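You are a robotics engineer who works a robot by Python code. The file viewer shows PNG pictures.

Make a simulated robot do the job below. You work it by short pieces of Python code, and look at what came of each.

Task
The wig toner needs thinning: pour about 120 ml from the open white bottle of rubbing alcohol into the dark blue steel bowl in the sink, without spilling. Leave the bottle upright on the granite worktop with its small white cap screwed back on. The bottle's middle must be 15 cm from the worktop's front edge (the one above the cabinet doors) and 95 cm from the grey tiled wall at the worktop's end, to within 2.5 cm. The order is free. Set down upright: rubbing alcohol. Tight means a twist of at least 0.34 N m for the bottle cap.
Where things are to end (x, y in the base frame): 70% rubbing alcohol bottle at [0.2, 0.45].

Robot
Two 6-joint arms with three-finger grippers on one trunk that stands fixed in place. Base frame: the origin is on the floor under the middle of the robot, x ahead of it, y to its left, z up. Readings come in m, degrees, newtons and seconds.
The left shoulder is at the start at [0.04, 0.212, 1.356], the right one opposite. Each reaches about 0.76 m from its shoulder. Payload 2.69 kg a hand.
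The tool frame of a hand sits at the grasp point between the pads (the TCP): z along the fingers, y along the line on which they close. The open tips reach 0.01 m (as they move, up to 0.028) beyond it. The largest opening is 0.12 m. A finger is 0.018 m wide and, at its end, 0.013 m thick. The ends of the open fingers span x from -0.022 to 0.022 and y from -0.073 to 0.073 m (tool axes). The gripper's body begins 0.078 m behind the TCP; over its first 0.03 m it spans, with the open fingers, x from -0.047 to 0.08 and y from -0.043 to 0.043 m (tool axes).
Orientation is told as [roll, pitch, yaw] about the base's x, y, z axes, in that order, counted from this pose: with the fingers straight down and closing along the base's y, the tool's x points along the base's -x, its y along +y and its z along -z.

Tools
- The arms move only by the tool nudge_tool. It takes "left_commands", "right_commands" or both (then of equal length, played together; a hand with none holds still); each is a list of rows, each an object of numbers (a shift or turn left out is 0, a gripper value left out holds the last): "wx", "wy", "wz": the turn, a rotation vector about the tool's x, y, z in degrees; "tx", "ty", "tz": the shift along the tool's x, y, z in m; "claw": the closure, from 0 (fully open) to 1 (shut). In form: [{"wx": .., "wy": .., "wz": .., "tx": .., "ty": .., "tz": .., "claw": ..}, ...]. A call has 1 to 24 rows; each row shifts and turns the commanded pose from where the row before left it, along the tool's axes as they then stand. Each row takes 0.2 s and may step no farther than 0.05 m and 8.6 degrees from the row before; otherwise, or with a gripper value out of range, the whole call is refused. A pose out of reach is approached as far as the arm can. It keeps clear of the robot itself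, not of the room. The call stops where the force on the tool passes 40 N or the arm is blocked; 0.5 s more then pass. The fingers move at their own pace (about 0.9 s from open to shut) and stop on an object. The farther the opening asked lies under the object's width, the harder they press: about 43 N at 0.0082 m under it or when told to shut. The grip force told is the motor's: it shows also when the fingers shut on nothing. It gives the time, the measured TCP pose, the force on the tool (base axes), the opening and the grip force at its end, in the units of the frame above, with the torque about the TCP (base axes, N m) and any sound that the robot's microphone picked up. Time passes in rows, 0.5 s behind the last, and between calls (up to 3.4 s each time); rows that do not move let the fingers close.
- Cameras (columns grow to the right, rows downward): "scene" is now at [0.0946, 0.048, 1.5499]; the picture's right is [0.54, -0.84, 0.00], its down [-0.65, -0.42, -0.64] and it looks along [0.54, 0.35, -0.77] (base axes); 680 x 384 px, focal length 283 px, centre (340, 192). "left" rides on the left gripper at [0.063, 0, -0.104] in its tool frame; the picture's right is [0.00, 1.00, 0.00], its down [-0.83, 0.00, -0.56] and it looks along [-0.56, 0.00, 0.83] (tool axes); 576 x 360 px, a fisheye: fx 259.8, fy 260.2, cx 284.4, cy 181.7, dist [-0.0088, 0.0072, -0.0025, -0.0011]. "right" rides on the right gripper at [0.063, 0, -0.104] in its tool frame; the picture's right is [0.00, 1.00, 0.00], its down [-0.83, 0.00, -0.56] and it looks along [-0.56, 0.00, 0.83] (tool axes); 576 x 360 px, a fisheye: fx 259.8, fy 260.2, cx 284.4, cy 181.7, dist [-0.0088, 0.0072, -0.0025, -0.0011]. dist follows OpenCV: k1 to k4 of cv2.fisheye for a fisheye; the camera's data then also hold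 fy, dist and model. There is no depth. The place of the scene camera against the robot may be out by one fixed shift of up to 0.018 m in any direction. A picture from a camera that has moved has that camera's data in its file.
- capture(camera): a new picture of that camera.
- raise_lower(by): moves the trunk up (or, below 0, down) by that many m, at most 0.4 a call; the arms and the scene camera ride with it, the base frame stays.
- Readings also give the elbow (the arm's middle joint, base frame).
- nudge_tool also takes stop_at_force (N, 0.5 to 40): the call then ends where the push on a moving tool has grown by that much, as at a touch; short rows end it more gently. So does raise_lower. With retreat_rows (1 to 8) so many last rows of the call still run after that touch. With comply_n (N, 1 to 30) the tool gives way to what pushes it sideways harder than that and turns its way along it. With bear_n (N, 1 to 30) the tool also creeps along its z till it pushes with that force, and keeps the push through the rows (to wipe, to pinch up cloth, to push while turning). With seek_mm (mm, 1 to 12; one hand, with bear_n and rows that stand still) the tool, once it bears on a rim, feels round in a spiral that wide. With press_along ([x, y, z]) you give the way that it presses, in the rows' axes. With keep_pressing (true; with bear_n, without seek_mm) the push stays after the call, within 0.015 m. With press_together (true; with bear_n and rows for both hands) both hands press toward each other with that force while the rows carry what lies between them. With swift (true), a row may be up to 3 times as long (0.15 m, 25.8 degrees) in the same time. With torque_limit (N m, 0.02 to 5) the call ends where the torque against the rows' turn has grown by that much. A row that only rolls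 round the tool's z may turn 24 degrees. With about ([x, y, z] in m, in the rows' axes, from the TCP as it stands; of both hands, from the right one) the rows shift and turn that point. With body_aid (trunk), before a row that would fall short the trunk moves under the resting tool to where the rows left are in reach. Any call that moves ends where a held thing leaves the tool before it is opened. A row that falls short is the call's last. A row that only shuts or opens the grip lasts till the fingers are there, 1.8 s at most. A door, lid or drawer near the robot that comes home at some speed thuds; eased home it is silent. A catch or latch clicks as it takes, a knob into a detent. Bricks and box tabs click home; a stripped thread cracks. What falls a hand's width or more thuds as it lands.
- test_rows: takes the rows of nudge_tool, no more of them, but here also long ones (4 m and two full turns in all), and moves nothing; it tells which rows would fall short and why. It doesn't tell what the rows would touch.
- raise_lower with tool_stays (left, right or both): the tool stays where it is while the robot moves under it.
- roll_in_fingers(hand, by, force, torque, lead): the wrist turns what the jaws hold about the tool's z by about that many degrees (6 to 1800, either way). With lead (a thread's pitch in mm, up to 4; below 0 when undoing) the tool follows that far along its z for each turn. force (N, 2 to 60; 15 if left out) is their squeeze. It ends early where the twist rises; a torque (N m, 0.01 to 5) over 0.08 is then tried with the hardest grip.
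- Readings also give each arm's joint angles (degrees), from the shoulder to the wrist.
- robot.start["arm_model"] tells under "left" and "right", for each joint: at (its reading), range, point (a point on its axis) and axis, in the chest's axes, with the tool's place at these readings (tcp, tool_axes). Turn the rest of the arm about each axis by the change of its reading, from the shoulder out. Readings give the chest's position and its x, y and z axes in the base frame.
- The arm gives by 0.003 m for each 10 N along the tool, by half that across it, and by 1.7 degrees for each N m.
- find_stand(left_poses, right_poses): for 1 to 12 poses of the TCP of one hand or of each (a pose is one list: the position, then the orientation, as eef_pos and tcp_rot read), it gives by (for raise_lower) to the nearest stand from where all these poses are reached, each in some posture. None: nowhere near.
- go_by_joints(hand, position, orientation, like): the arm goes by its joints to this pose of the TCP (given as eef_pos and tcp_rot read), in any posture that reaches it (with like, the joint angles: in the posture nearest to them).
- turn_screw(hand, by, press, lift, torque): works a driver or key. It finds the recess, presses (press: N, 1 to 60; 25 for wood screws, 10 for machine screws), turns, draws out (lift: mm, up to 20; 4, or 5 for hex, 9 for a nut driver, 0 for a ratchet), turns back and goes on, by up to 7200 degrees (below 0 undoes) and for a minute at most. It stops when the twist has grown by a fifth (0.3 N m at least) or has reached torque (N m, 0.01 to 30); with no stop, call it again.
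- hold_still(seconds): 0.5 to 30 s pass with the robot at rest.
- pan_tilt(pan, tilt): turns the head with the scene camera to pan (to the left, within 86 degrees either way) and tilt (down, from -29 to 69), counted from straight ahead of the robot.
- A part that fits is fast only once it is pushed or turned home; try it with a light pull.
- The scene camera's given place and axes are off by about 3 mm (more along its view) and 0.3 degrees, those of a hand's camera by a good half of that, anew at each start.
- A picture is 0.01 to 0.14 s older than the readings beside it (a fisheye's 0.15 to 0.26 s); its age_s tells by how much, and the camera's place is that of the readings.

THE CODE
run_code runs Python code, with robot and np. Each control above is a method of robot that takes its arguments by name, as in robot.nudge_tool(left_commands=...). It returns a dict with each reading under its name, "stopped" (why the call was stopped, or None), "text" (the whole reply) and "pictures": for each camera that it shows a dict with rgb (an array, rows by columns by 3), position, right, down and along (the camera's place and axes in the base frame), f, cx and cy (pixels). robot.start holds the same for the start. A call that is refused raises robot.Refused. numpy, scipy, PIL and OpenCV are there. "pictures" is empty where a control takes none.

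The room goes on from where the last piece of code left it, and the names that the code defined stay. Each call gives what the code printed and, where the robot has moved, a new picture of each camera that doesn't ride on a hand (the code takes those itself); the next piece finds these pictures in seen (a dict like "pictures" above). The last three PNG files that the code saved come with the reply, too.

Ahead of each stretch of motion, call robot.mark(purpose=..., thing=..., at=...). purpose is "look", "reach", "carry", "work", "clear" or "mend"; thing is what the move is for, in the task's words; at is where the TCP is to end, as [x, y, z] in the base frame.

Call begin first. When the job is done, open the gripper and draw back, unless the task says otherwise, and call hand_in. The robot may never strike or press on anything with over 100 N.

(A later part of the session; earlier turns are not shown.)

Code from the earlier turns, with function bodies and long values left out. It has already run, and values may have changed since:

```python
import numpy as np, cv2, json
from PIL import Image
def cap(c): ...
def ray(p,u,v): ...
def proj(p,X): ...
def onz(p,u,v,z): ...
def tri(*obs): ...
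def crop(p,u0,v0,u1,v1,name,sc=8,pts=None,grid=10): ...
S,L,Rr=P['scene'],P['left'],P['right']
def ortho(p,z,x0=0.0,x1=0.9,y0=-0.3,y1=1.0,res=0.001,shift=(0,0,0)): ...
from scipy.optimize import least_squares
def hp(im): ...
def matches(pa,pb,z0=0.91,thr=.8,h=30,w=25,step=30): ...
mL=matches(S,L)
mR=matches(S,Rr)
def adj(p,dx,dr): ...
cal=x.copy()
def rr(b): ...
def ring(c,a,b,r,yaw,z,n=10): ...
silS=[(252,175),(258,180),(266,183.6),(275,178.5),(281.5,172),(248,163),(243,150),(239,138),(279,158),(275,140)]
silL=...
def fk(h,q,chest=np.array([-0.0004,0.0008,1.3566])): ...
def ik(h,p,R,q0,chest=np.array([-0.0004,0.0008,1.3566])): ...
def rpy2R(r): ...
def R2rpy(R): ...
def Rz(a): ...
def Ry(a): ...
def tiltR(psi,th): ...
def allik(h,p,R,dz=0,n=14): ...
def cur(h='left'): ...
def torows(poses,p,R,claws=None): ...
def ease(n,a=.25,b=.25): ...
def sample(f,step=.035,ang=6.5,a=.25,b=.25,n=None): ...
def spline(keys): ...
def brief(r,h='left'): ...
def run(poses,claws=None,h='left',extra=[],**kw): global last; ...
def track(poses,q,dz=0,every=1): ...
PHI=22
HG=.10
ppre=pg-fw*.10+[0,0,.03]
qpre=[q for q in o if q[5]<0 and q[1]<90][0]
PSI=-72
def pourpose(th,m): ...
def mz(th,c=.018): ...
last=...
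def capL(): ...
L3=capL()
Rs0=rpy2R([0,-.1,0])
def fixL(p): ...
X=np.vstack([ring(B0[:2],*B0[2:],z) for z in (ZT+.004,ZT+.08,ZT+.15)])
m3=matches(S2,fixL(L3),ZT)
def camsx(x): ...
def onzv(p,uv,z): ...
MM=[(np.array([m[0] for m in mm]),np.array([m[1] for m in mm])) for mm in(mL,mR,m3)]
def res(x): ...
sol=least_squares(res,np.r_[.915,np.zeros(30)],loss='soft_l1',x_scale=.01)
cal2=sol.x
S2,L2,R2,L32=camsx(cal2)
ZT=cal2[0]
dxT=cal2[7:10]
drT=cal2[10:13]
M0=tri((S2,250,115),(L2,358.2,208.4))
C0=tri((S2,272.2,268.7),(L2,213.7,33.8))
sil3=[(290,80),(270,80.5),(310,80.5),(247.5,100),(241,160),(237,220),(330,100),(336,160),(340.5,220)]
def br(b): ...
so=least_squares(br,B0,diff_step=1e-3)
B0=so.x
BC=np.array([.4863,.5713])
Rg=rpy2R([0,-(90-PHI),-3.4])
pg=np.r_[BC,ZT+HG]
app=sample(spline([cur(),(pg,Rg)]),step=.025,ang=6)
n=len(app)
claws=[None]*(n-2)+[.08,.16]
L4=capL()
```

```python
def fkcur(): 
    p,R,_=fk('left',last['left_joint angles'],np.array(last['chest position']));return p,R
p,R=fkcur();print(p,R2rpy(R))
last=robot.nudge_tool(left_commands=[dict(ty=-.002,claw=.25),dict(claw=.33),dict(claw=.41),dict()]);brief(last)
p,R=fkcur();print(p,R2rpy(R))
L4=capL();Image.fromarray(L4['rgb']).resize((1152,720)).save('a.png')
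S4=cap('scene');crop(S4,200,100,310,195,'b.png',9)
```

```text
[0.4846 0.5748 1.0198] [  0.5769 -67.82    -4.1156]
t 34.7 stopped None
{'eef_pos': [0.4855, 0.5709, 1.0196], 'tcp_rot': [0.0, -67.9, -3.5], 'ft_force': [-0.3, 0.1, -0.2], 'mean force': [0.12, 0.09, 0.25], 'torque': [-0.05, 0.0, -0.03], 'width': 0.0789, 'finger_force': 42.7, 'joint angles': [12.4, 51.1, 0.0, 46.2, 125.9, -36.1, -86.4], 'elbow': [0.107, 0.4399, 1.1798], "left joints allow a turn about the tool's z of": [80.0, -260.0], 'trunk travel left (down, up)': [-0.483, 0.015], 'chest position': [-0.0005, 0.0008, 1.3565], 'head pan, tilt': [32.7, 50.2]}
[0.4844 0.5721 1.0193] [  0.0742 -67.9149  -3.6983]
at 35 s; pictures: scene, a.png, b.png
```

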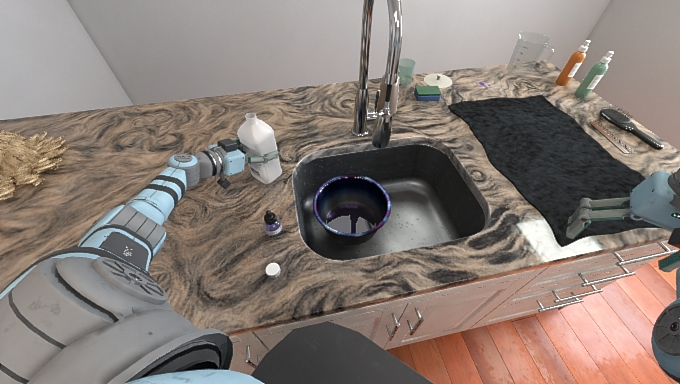

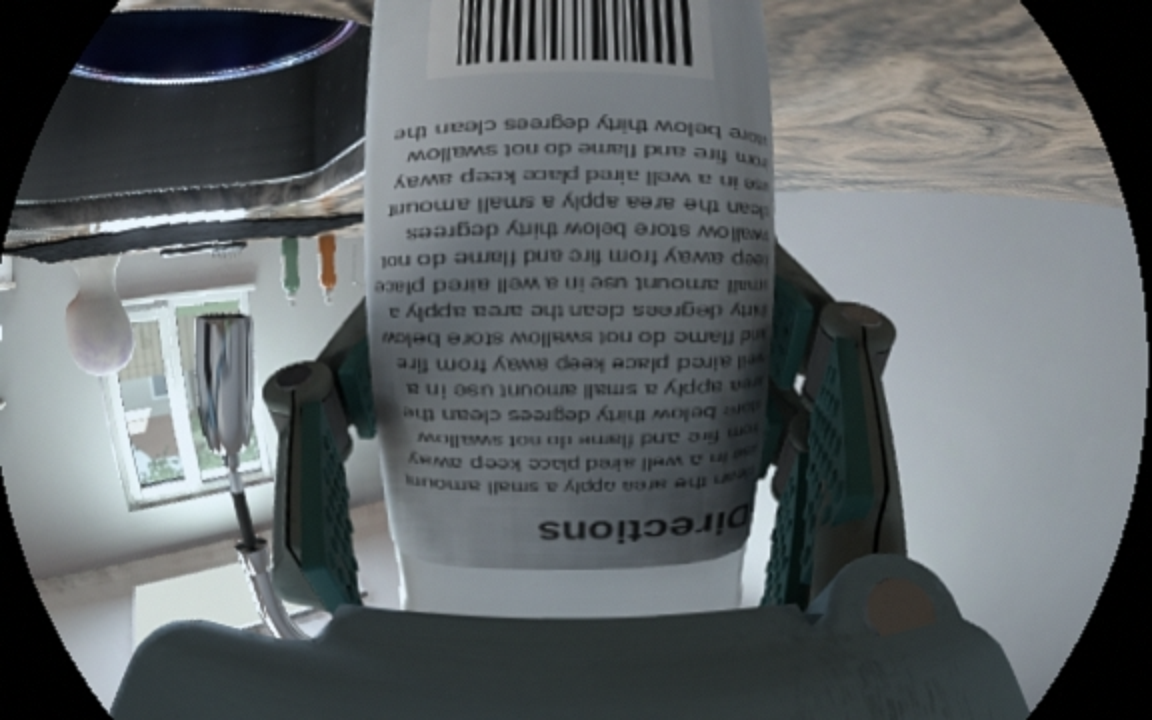

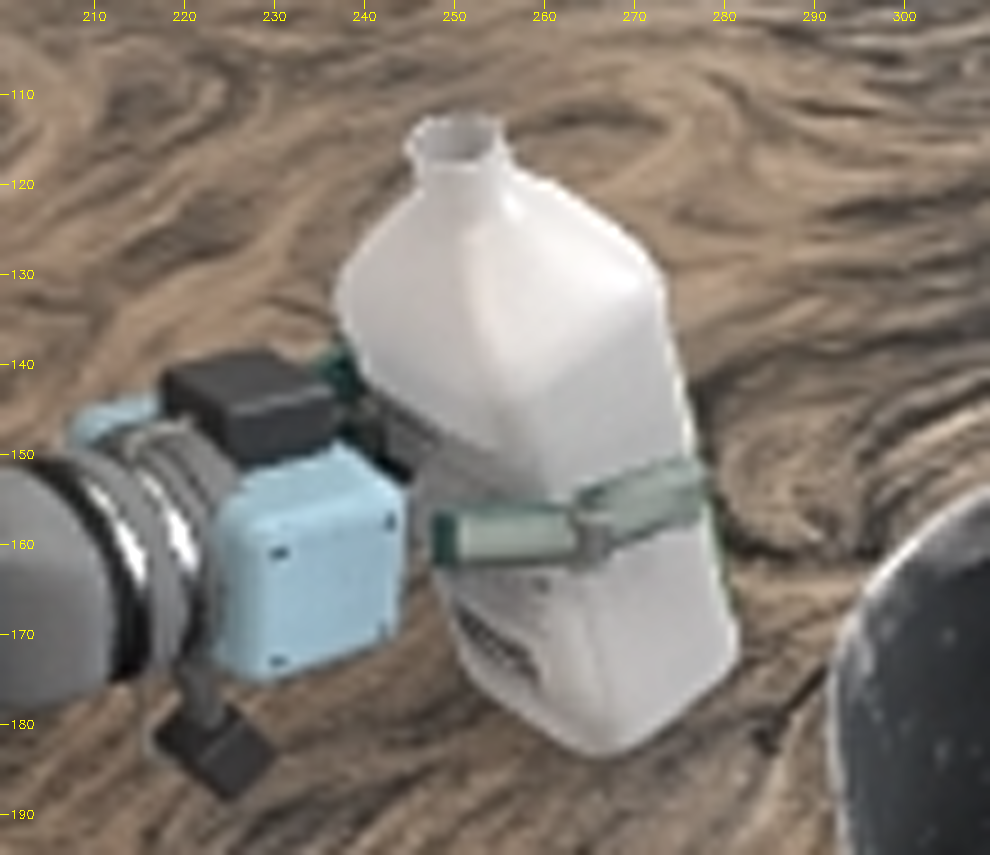

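```python
pG,RG=cur();H=1.1327-ZT
baseT=RG.T@(np.r_[BC,ZT]-pG);mouthT=RG.T@(np.r_[BC,ZT+H]-pG);axisT=RG.T@np.array([0,0,1.])
def pourpose(th,m):
    R=tiltR(PSI,th)@RG;return (np.array(m)-R@mouthT,R)
def mz(th,c=.018): t=np.radians(th);return ZT+c+H*max(np.cos(t),0)+.045*np.sin(t)
def state():
    p,R=cur();a=R@axisT;return round(float(np.degrees(np.arccos(a[2]))),2),p+R@mouthT
end=pourpose(25,[.545,.44,mz(25)+.012])
path=sample(spline([(pG,RG),(pG+[0,0,.022],RG),end]),step=.022,ang=4)
print(len(path),robot.test_rows(left_commands=torows(path,*cur()))['text'])
robot.mark(purpose='carry',thing='bottle of rubbing alcohol',at=[float(v) for v in end[0]])
run(path);print(state())
last=robot.hold_still(seconds=8);print(last['left_mean force'],last['left_torque']);W=[(25,8,last['left_mean force'])]
L5=capL();Image.fromarray(L5['rgb']).resize((1152,720)).save('a.png')
```

```text
10 every row is in reach
t 37.1 stopped None
{'eef_pos': [0.5308, 0.4852, 1.0558], 'tcp_rot': [39.1, -51.7, -37.8], 'ft_force': [0.0, -0.6, -4.1], 'torque': [-0.12, -0.02, -0.01], 'width': 0.0789, 'finger_force': 42.6, 'joint angles': [9.3, 45.7, 0.0, 84.8, 38.6, -34.6, -18.9], 'elbow': [0.1, 0.419, 1.1575], "left joints allow a turn about the tool's z of": [150.0, -190.0], 'trunk travel left (down, up)': [-0.483, 0.015], 'chest position': [0.0011, 0.0003, 1.3558], 'head pan, tilt': [32.7, 50.2]}
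(24.76, array([0.546 , 0.4405, 1.1586]))
[0.0, -0.07, -3.81] [-0.07, 0.0, 0.02]
at 45 s; pictures: scene, a.png
```

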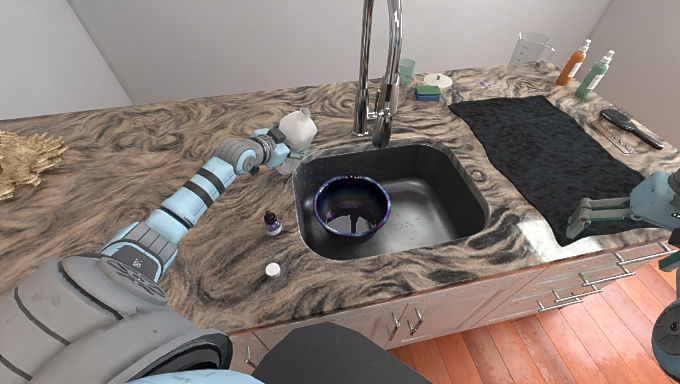

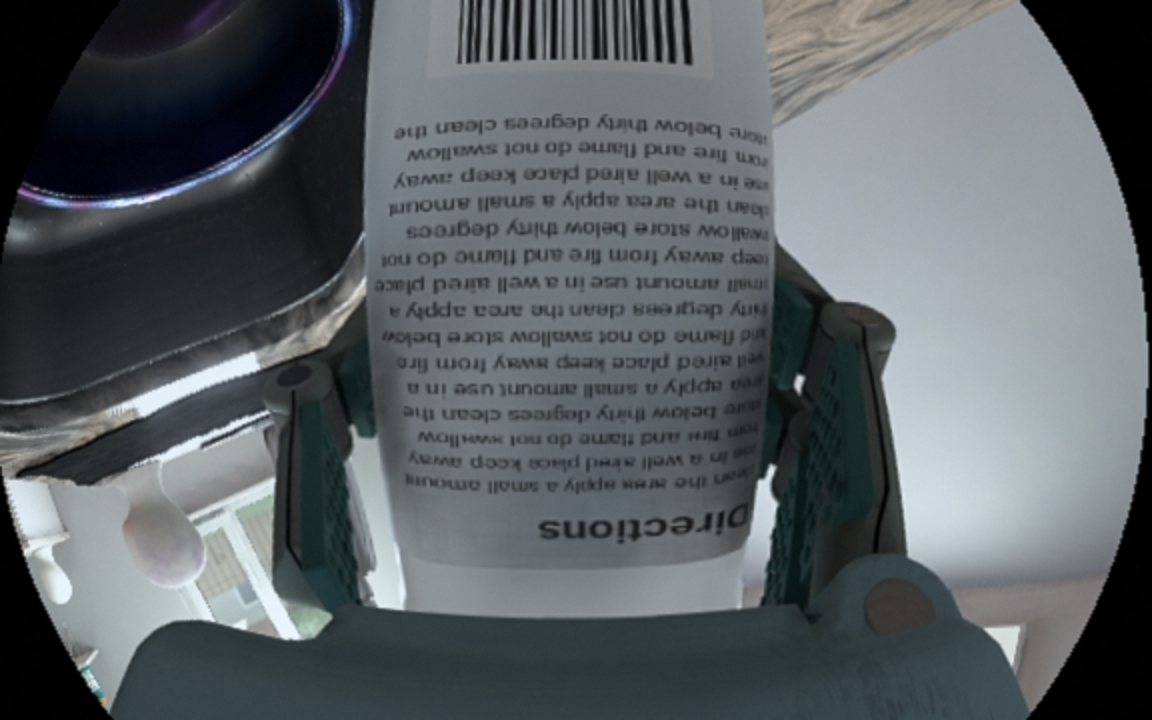

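```python
g=np.arange(-.045,.045,.001)+.0005;zz=np.arange(.002,H,.001)
GX,GY,GZ=np.meshgrid(g,g,zz,indexing='ij')
hw=np.interp(GZ,[0,.16,.17,.195,H],[.0375,.0375,.034,.011,.011]);rc=np.interp(GZ,[0,.16,.195],[.018,.018,.011])
ins=np.hypot(np.maximum(np.abs(GX)-(hw-rc),0),np.maximum(np.abs(GY)-(hw-rc),0))<rc
u=(GX*np.cos(np.radians(21))+GY*np.sin(np.radians(21)))
insc=np.hypot(GX,GY)<hw
def vol(th,m=ins):
    t=np.radians(th);return (((GZ[m]-H)*np.cos(t)-(u[m]-.011)*np.sin(t))<0).sum()/1000
print(ins.sum()/1000,insc.sum()/1000)
for th in range(70,98,2):print(th,vol(th),vol(th,insc))
```

```text
952.784 788.96
70 828.664 696.879
72 802.822 677.191
74 770.372 652.396
76 728.527 620.367
78 676.393 577.829
80 617.793 526.948
82 556.121 472.032
84 493.365 414.901
86 430.646 356.69
88 368.446 298.737
90 306.953 241.988
92 247.224 188.759
94 190.013 138.723
96 138.129 94.332
at 45 s; pictures: none, as the robot has not moved
```

```python
MXY=[.579,.356]
end=pourpose(68,MXY+[mz(68)])
path=sample(spline([cur(),pourpose(48,[.565,.39,mz(48)+.005]),end]),step=.022,ang=4.5,b=.4)
print(len(path),robot.test_rows(left_commands=torows(path,*cur()))['text'])
Bpts=(np.vstack([ring(BC,.04,.04,.018,-.055,z) for z in(ZT,ZT+.16)])-pG)@RG
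print([round((p+Bpts@R.T)[:,2].min()-ZT,3) for p,R in path])
robot.mark(purpose='work',thing='pour rubbing alcohol into the bowl',at=[float(v) for v in pourpose(90,MXY+[mz(90)])[0]])
run(path);print(state())
def weigh(sec):
    global last
    last=robot.hold_still(seconds=sec);W.append((state()[0],sec,last['left_mean force']));print(last['time'],W[-1],last['left_torque'])
weigh(30)
def view():
    global Sv,Lv
    Sv=cap('scene');Lv=capL();crop(Sv,270,110,410,250,'a.png',7);Image.fromarray(Lv['rgb']).resize((1152,720)).save('b.png')
view();Sref=Sv;Rref=cap('right')
```

```text
15 every row is in reach
[np.float64(0.026), np.float64(0.025), np.float64(0.025), np.float64(0.024), np.float64(0.023), np.float64(0.022), np.float64(0.022), np.float64(0.022), np.float64(0.021), np.float64(0.02), np.float64(0.019), np.float64(0.018), np.float64(0.017), np.float64(0.017), np.float64(0.017)]
t 49.1 stopped None
{'eef_pos': [0.5448, 0.4536, 1.0172], 'tcp_rot': [62.3, -12.4, -51.0], 'ft_force': [0.2, 0.3, -4.3], 'torque': [-0.13, -0.04, -0.01], 'width': 0.0789, 'finger_force': 42.6, 'joint angles': [15.7, 23.0, 0.0, 83.5, -15.2, -46.8, -33.6], 'elbow': [0.1412, 0.3232, 1.1064], "left joints allow a turn about the tool's z of": [140.0, -200.0], 'trunk travel left (down, up)': [-0.483, 0.015], 'chest position': [0.0012, 0.0001, 1.3558], 'head pan, tilt': [32.7, 50.2]}
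(68.3, array([0.5781, 0.354 , 1.0591]))
79.1 (68.26, 30, [0.05, 0.02, -3.75]) [-0.1, 0.0, -0.01]
at 79 s; pictures: scene, a.png, b.png
```

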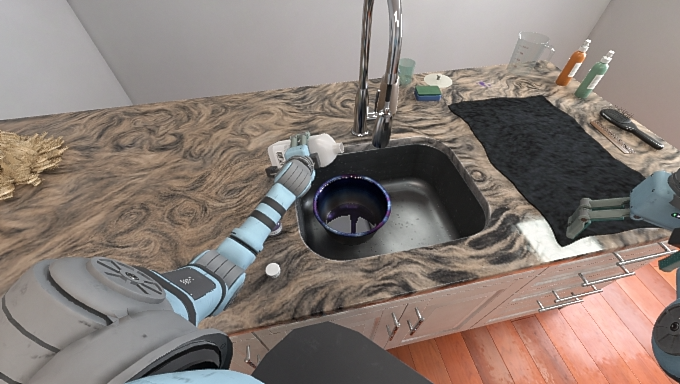

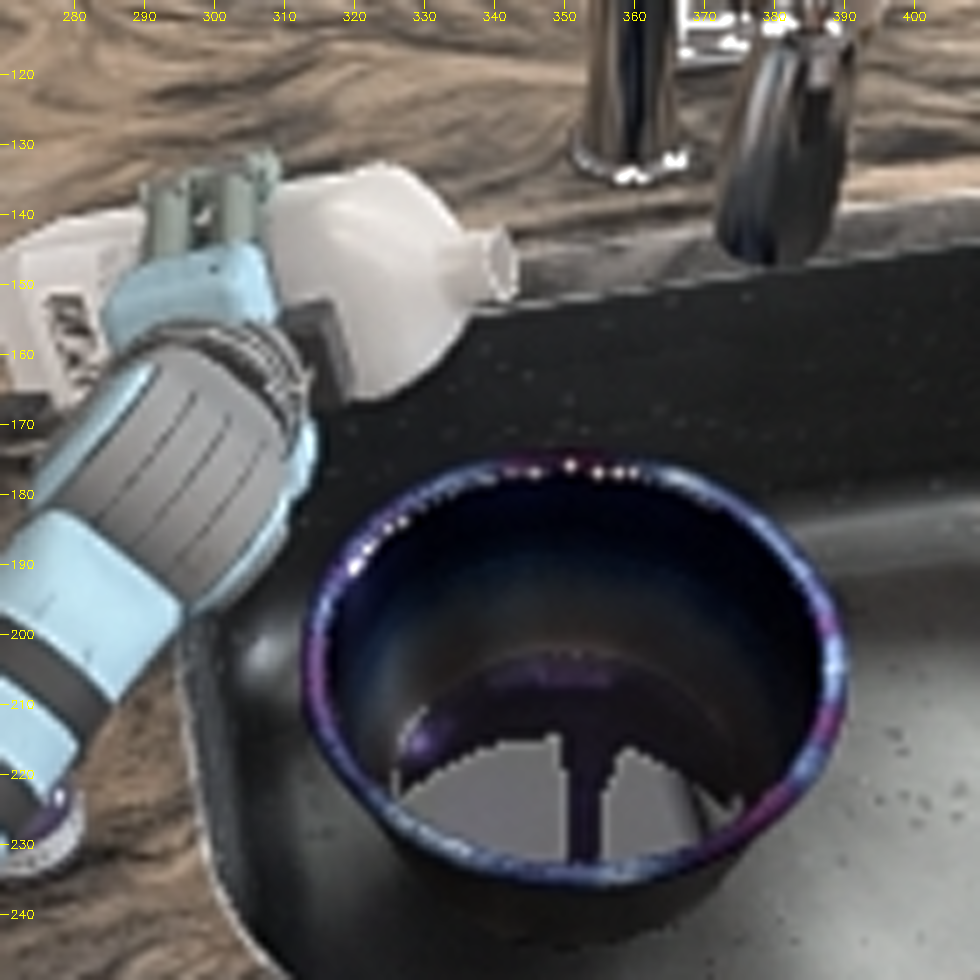

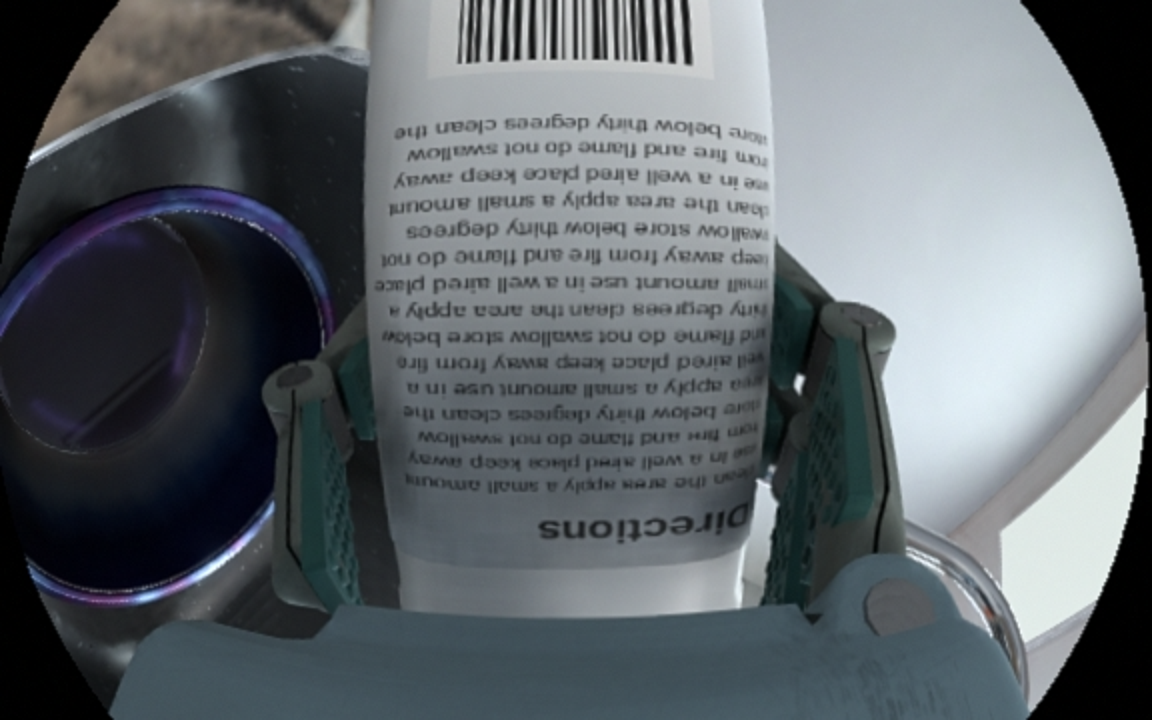

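```python
TH=68.
def tilt(to,rate=1.5):
    global TH,last
    n=max(2,int(np.ceil(abs(to-TH)/rate)))
    poses=[pourpose(t,MXY+[mz(t)]) for t in np.linspace(TH,to,n+1)]
    last=robot.nudge_tool(left_commands=torows(poses[1:],*poses[0]));TH=to
    print(last['time'],last['stopped'],state(),last['left_ft_force'])
tilt(77);view();weigh(2)
```

```text
80.8 None (77.18, array([0.5764, 0.3545, 1.03  ])) [-0.5, -0.4, -3.6]
82.8 (77.18, 2, [0.14, 0.01, -3.74]) [-0.09, -0.04, 0.0]
at 83 s; pictures: scene, a.png, b.png
```

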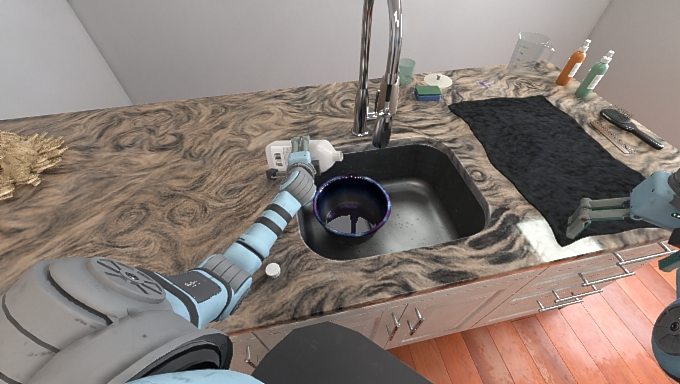

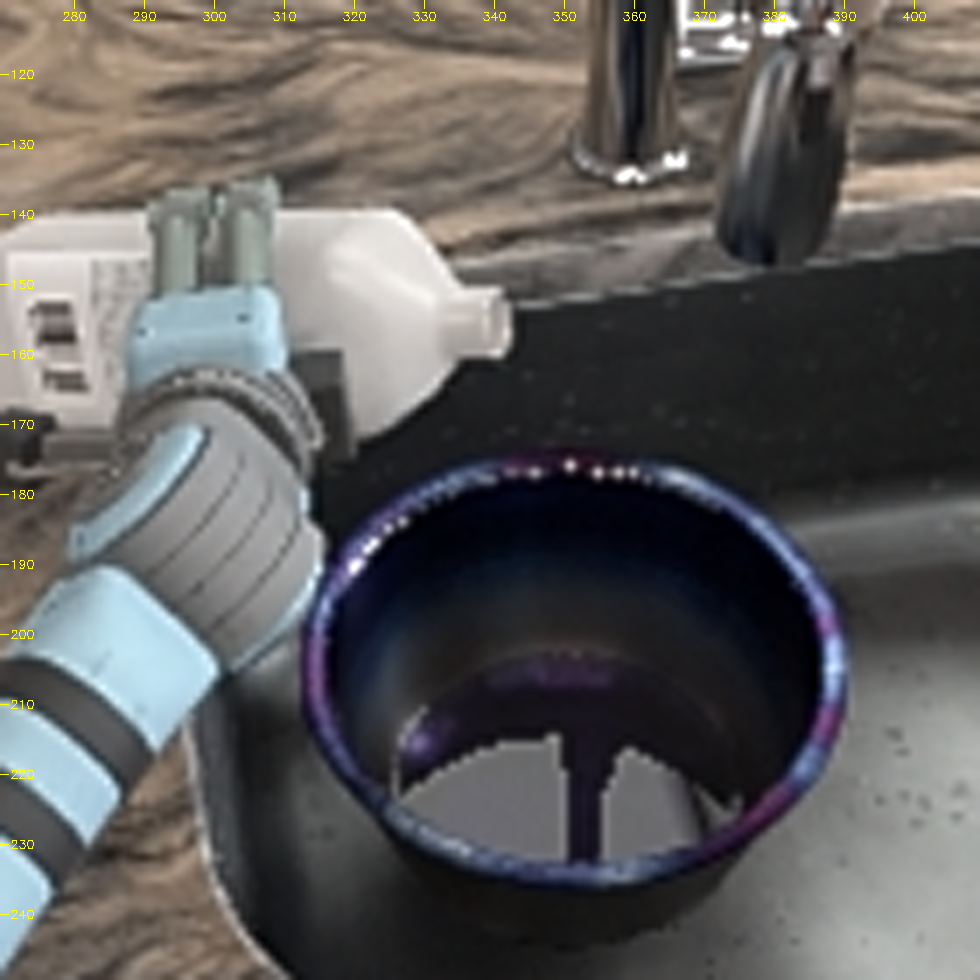

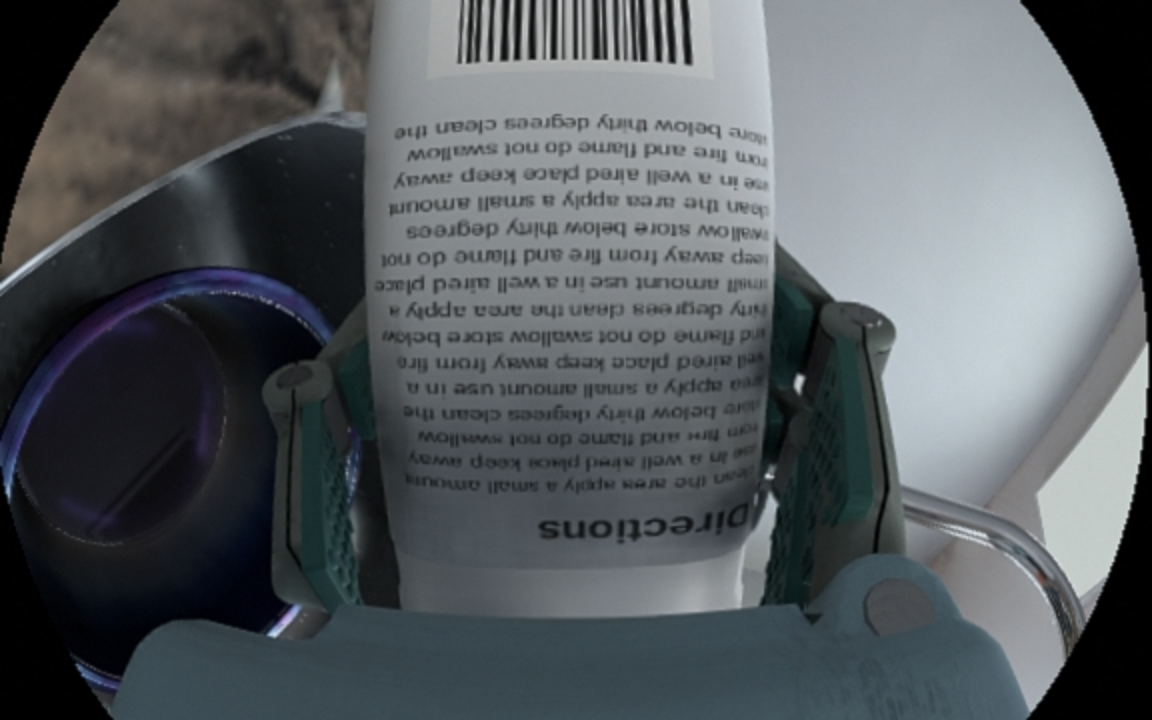

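```python
tilt(81,1);view();weigh(1.5)
```

```text
84.0 None (81.14, array([0.578 , 0.3542, 1.0173])) [-0.3, 0.8, -4.1]
86.1 (81.14, 1.5, [0.07, 0.13, -3.53]) [-0.08, 0.01, -0.02]
at 86 s; pictures: scene, a.png, b.png
```

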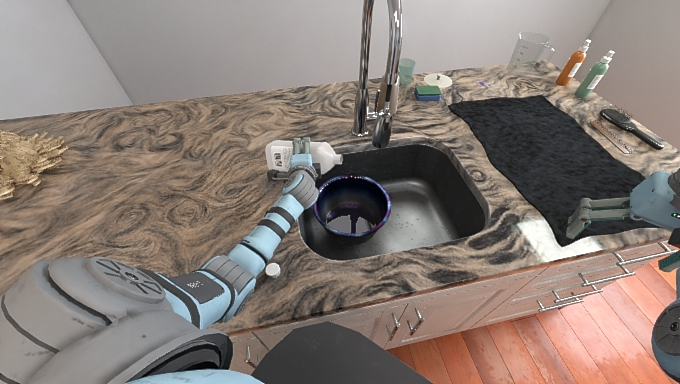

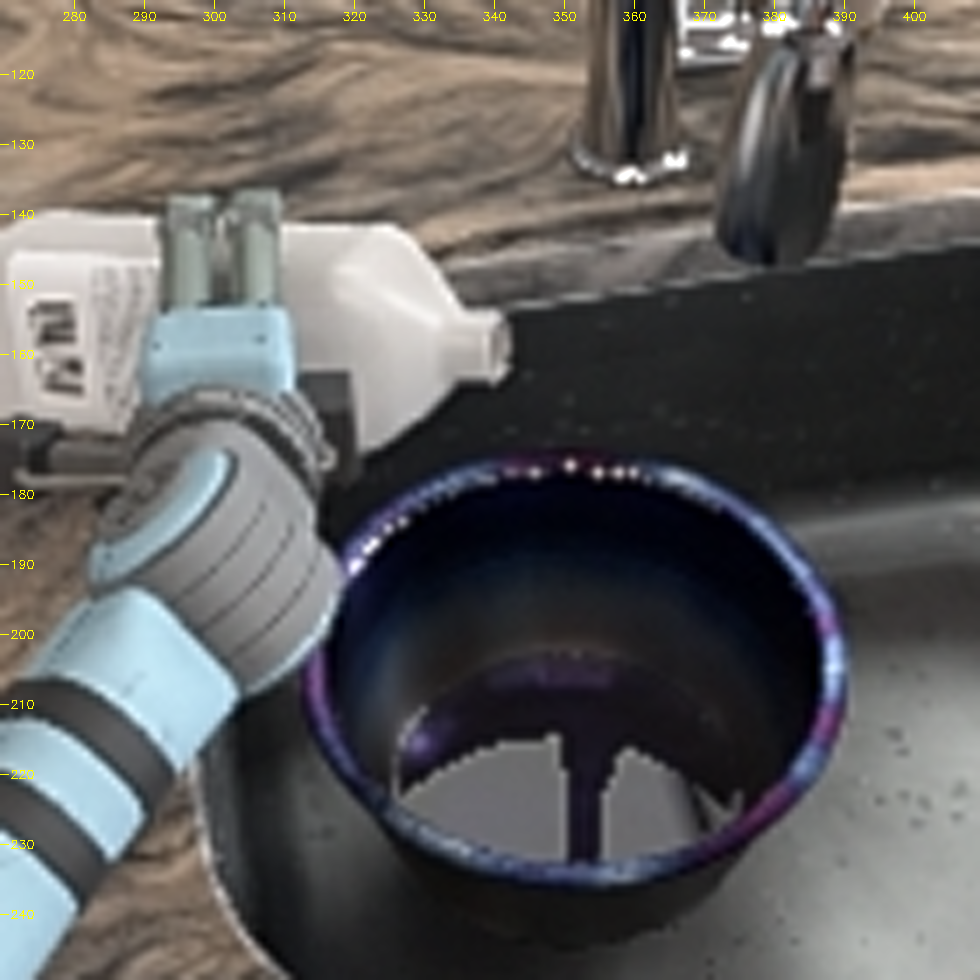

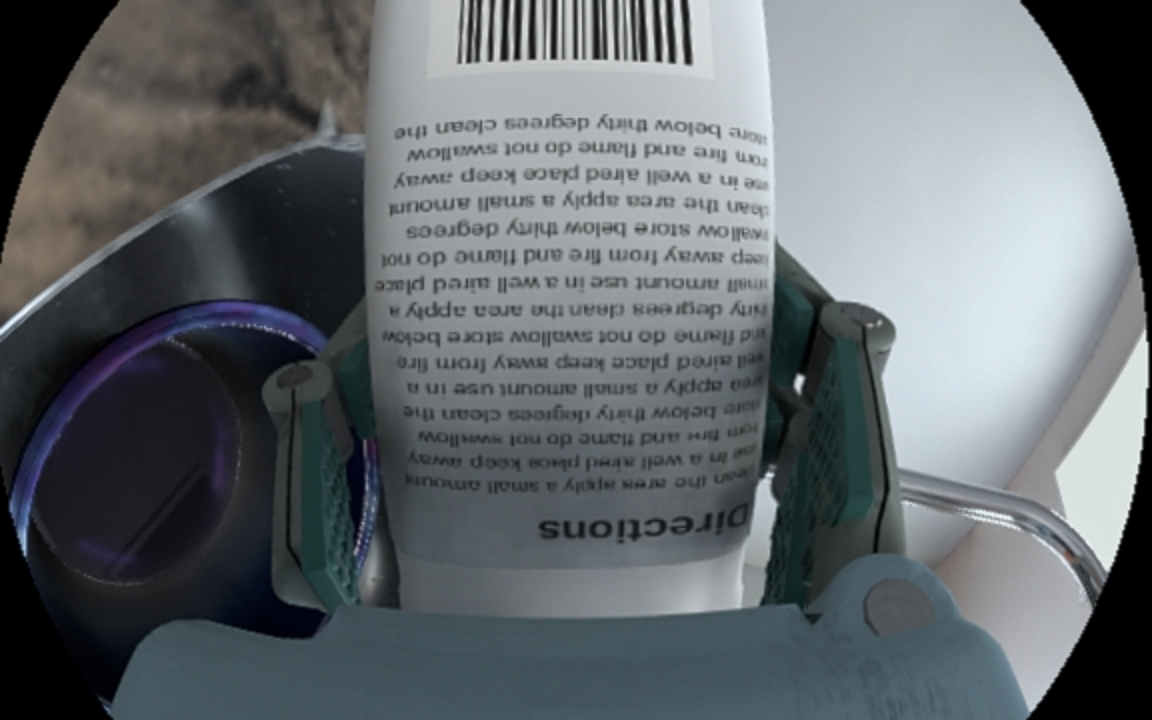

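```python
tilt(84,1);view();weigh(2)
```

```text
87.1 None (84.43, array([0.5779, 0.3561, 1.0048])) [-0.3, -0.3, -3.7]
90.0 (84.27, 2, [-0.19, -0.04, -3.91]) [-0.05, -0.02, 0.01]
at 90 s; pictures: scene, a.png, b.png
```

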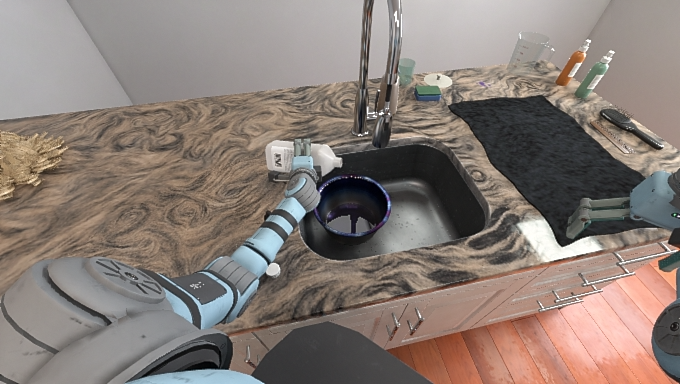

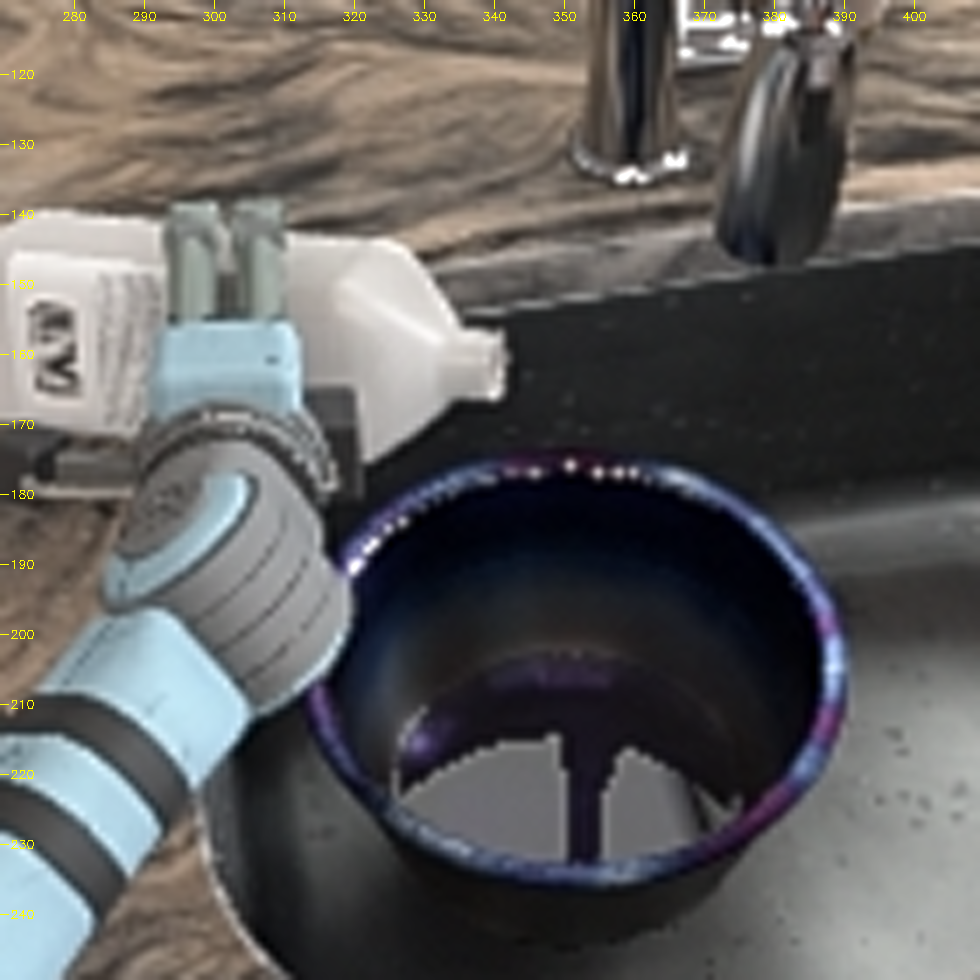

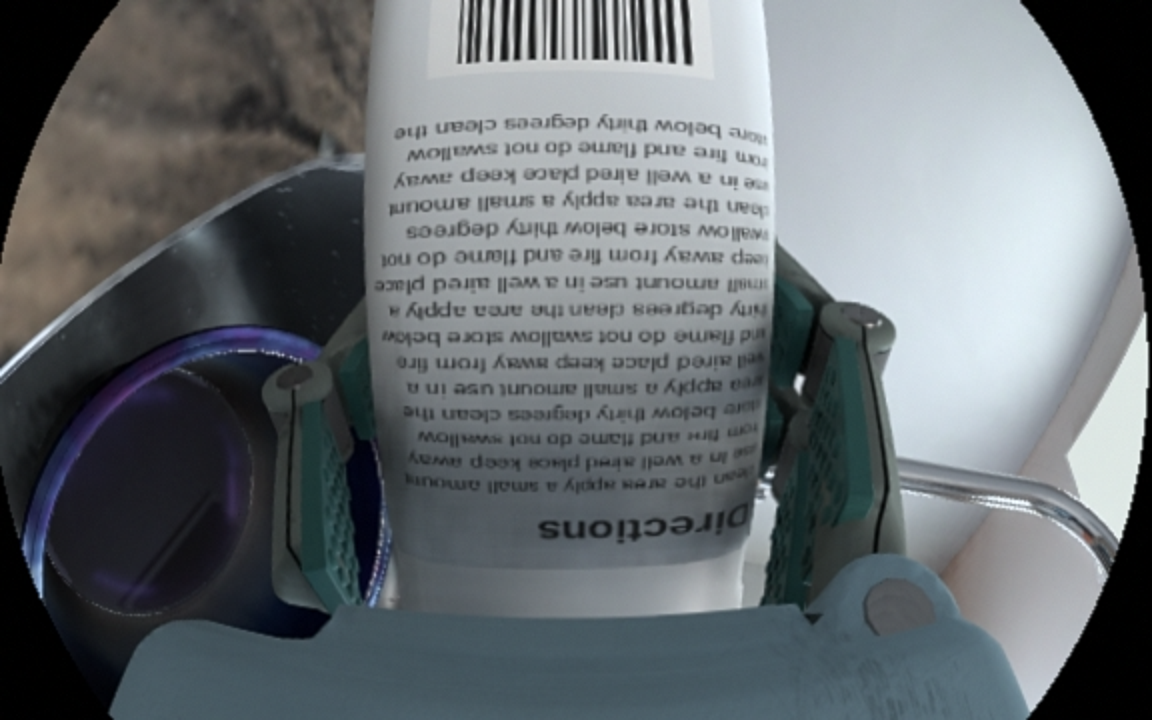

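```python
tilt(87,1);view();weigh(2)
```

```text
91.0 None (87.43, array([0.5784, 0.355 , 0.9932])) [-0.2, 0.4, -3.4]
93.5 (87.43, 2, [0.06, 0.17, -3.72]) [-0.06, 0.01, -0.01]
at 94 s; pictures: scene, a.png, b.png
```

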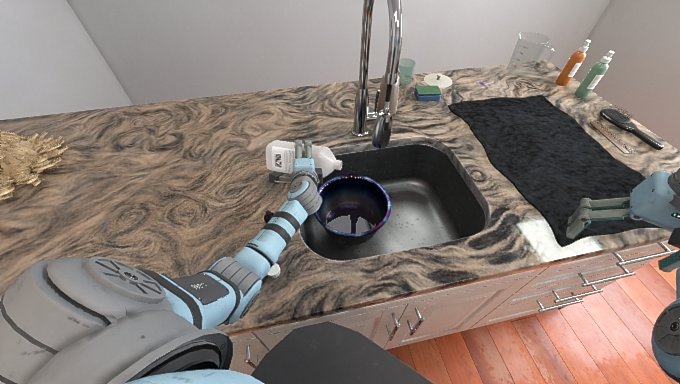

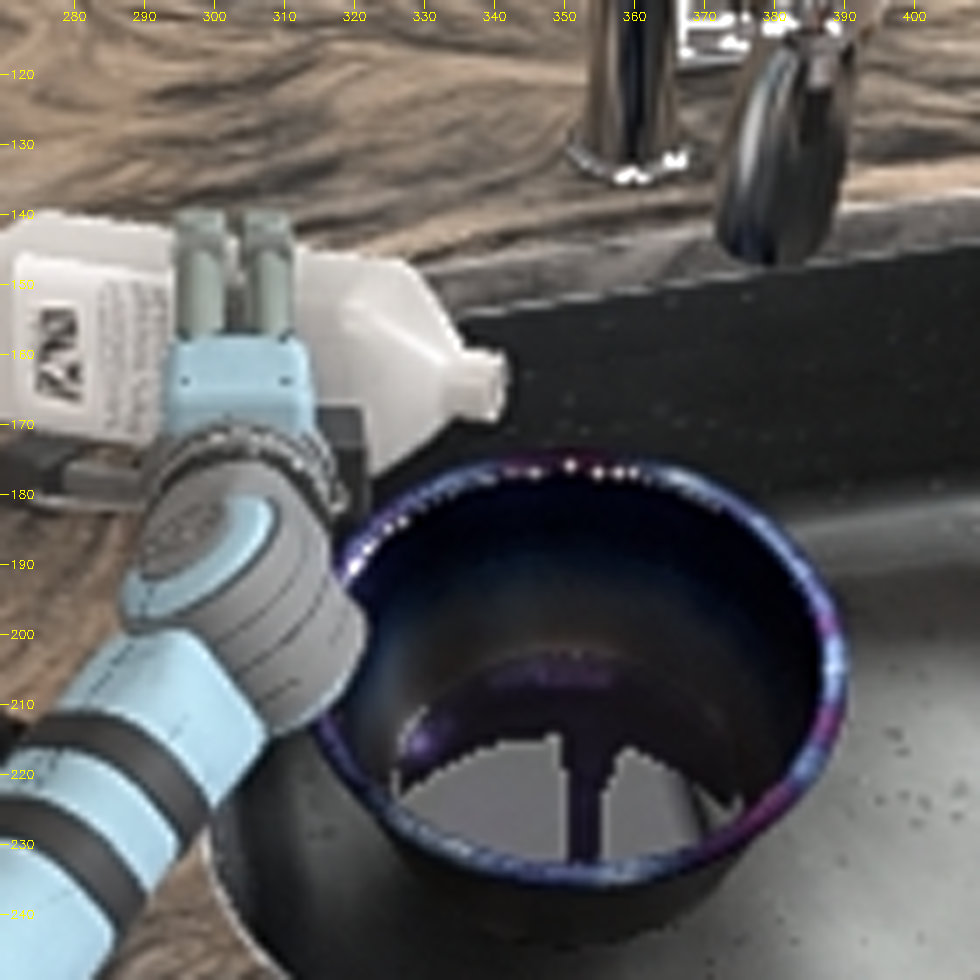

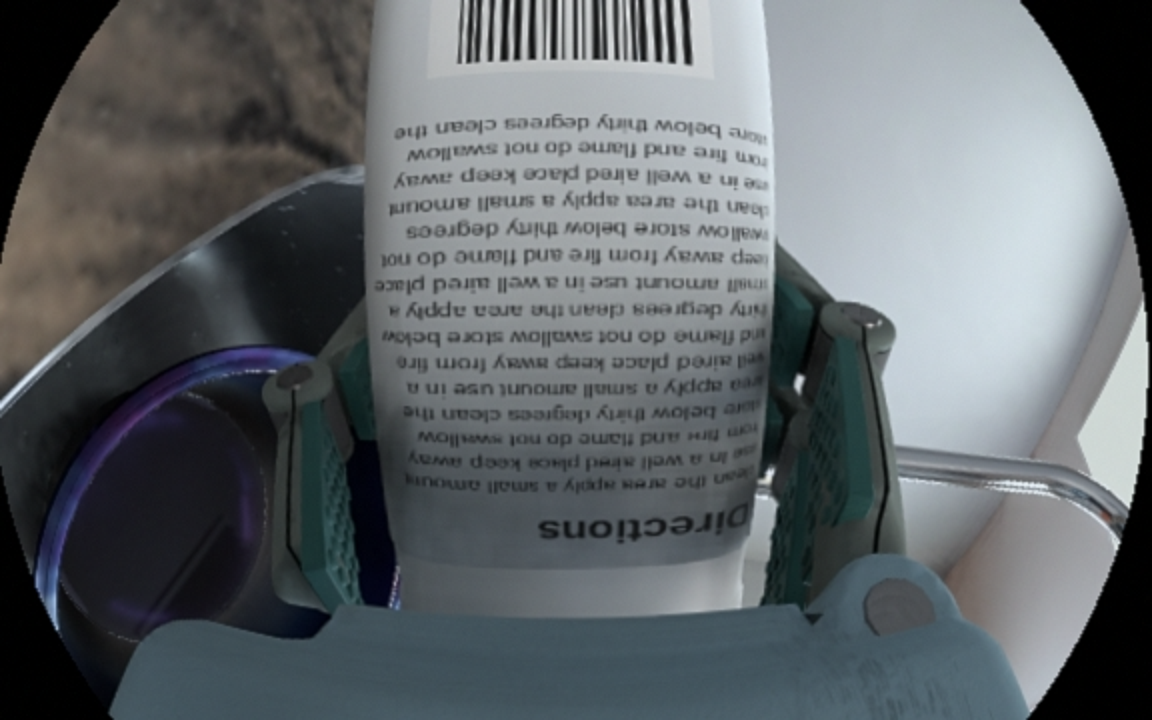

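```python
_mz=mz
def mz(th,c=.018): return max(_mz(th,c),.987)
tilt(89.5,1);view();weigh(2)
```

```text
94.6 None (89.71, array([0.5782, 0.3545, 0.9889])) [0.6, -0.7, -4.3]
97.5 (89.71, 2, [-0.19, -0.11, -3.69]) [-0.06, 0.01, 0.01]
at 98 s; pictures: scene, a.png, b.png
```

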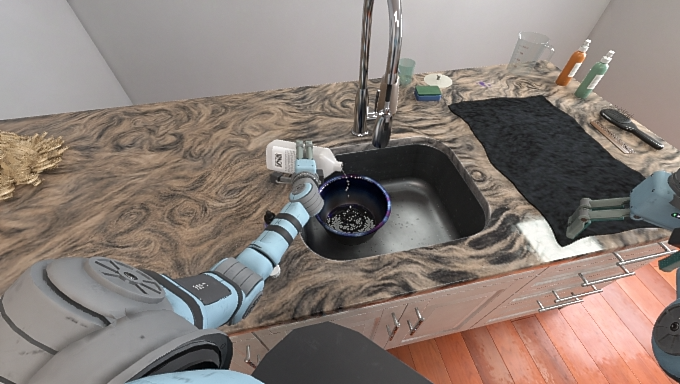

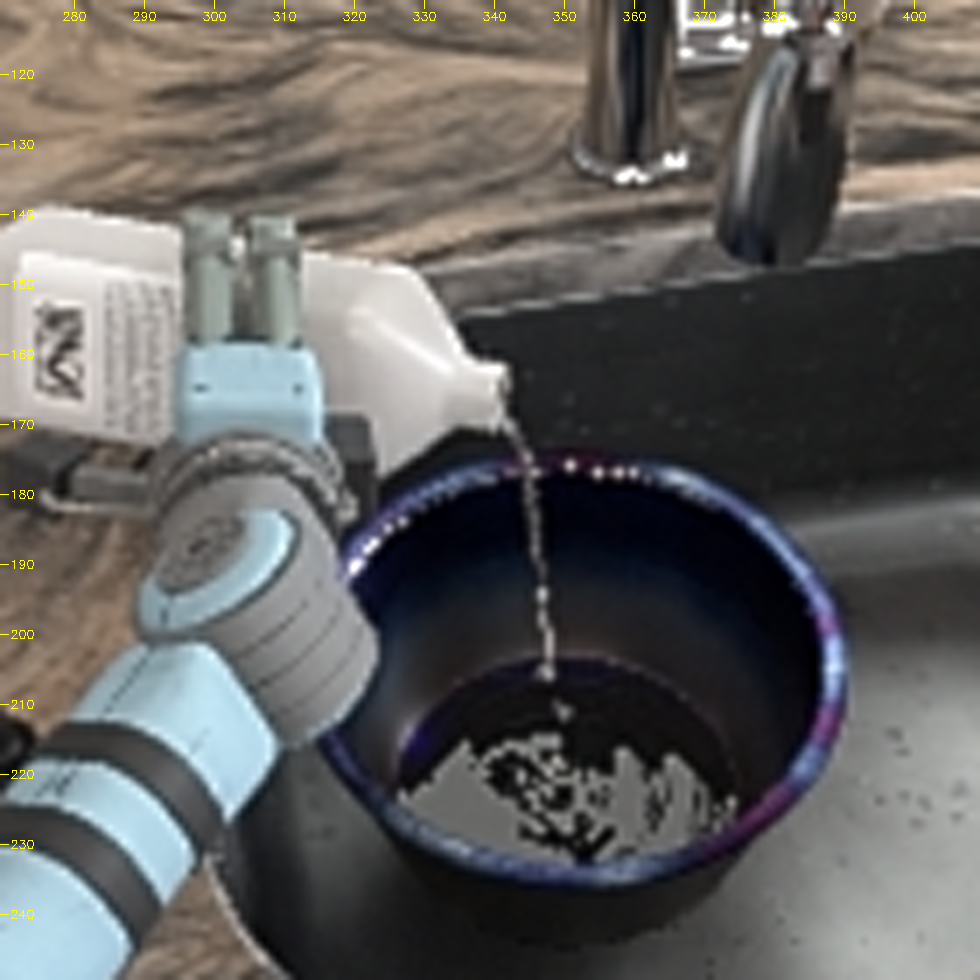

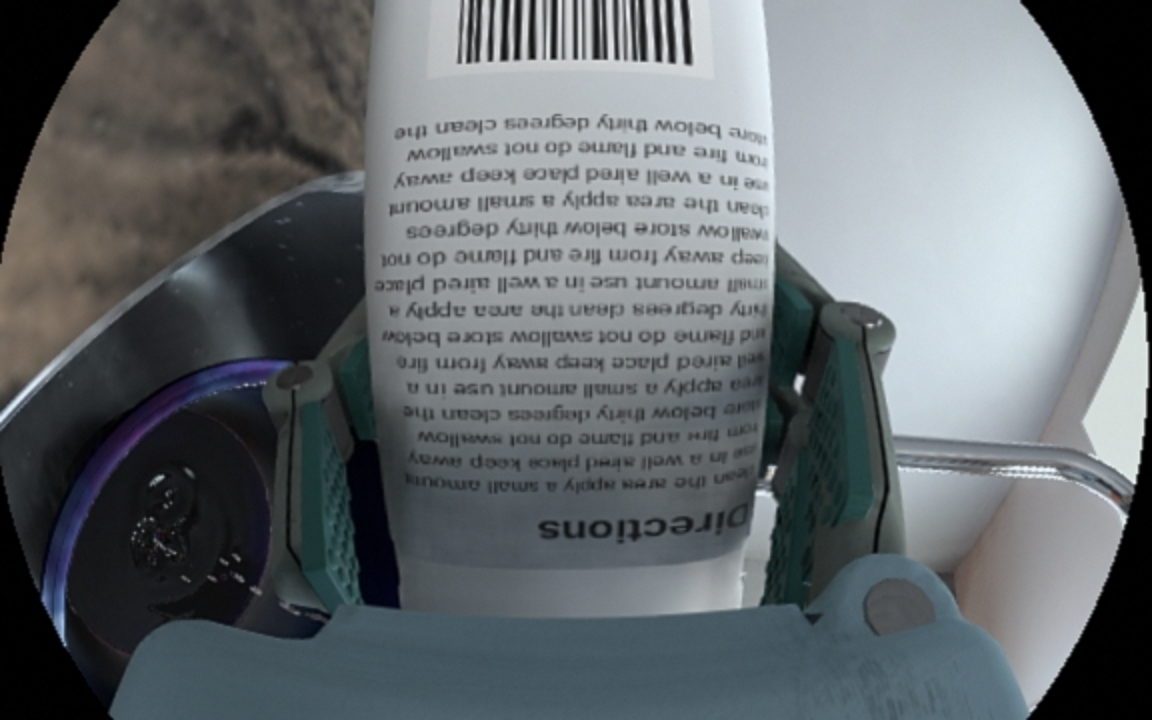

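```python
tilt(90.7,1)
for i in range(3):
    weigh(4)
    if W[-1][2][2]>-2.85: break
view()
```

```text
101.7 None (91.01, array([0.5782, 0.3541, 0.9893])) [0.3, -0.5, -3.9]
105.9 (91.05, 4, [0.08, 0.05, -3.47]) [-0.02, 0.02, -0.02]
110.1 (91.05, 4, [0.06, 0.05, -3.31]) [0.01, 0.0, -0.04]
114.2 (91.05, 4, [0.07, 0.03, -3.15]) [0.0, -0.01, 0.01]
at 114 s; pictures: scene, a.png, b.png
```

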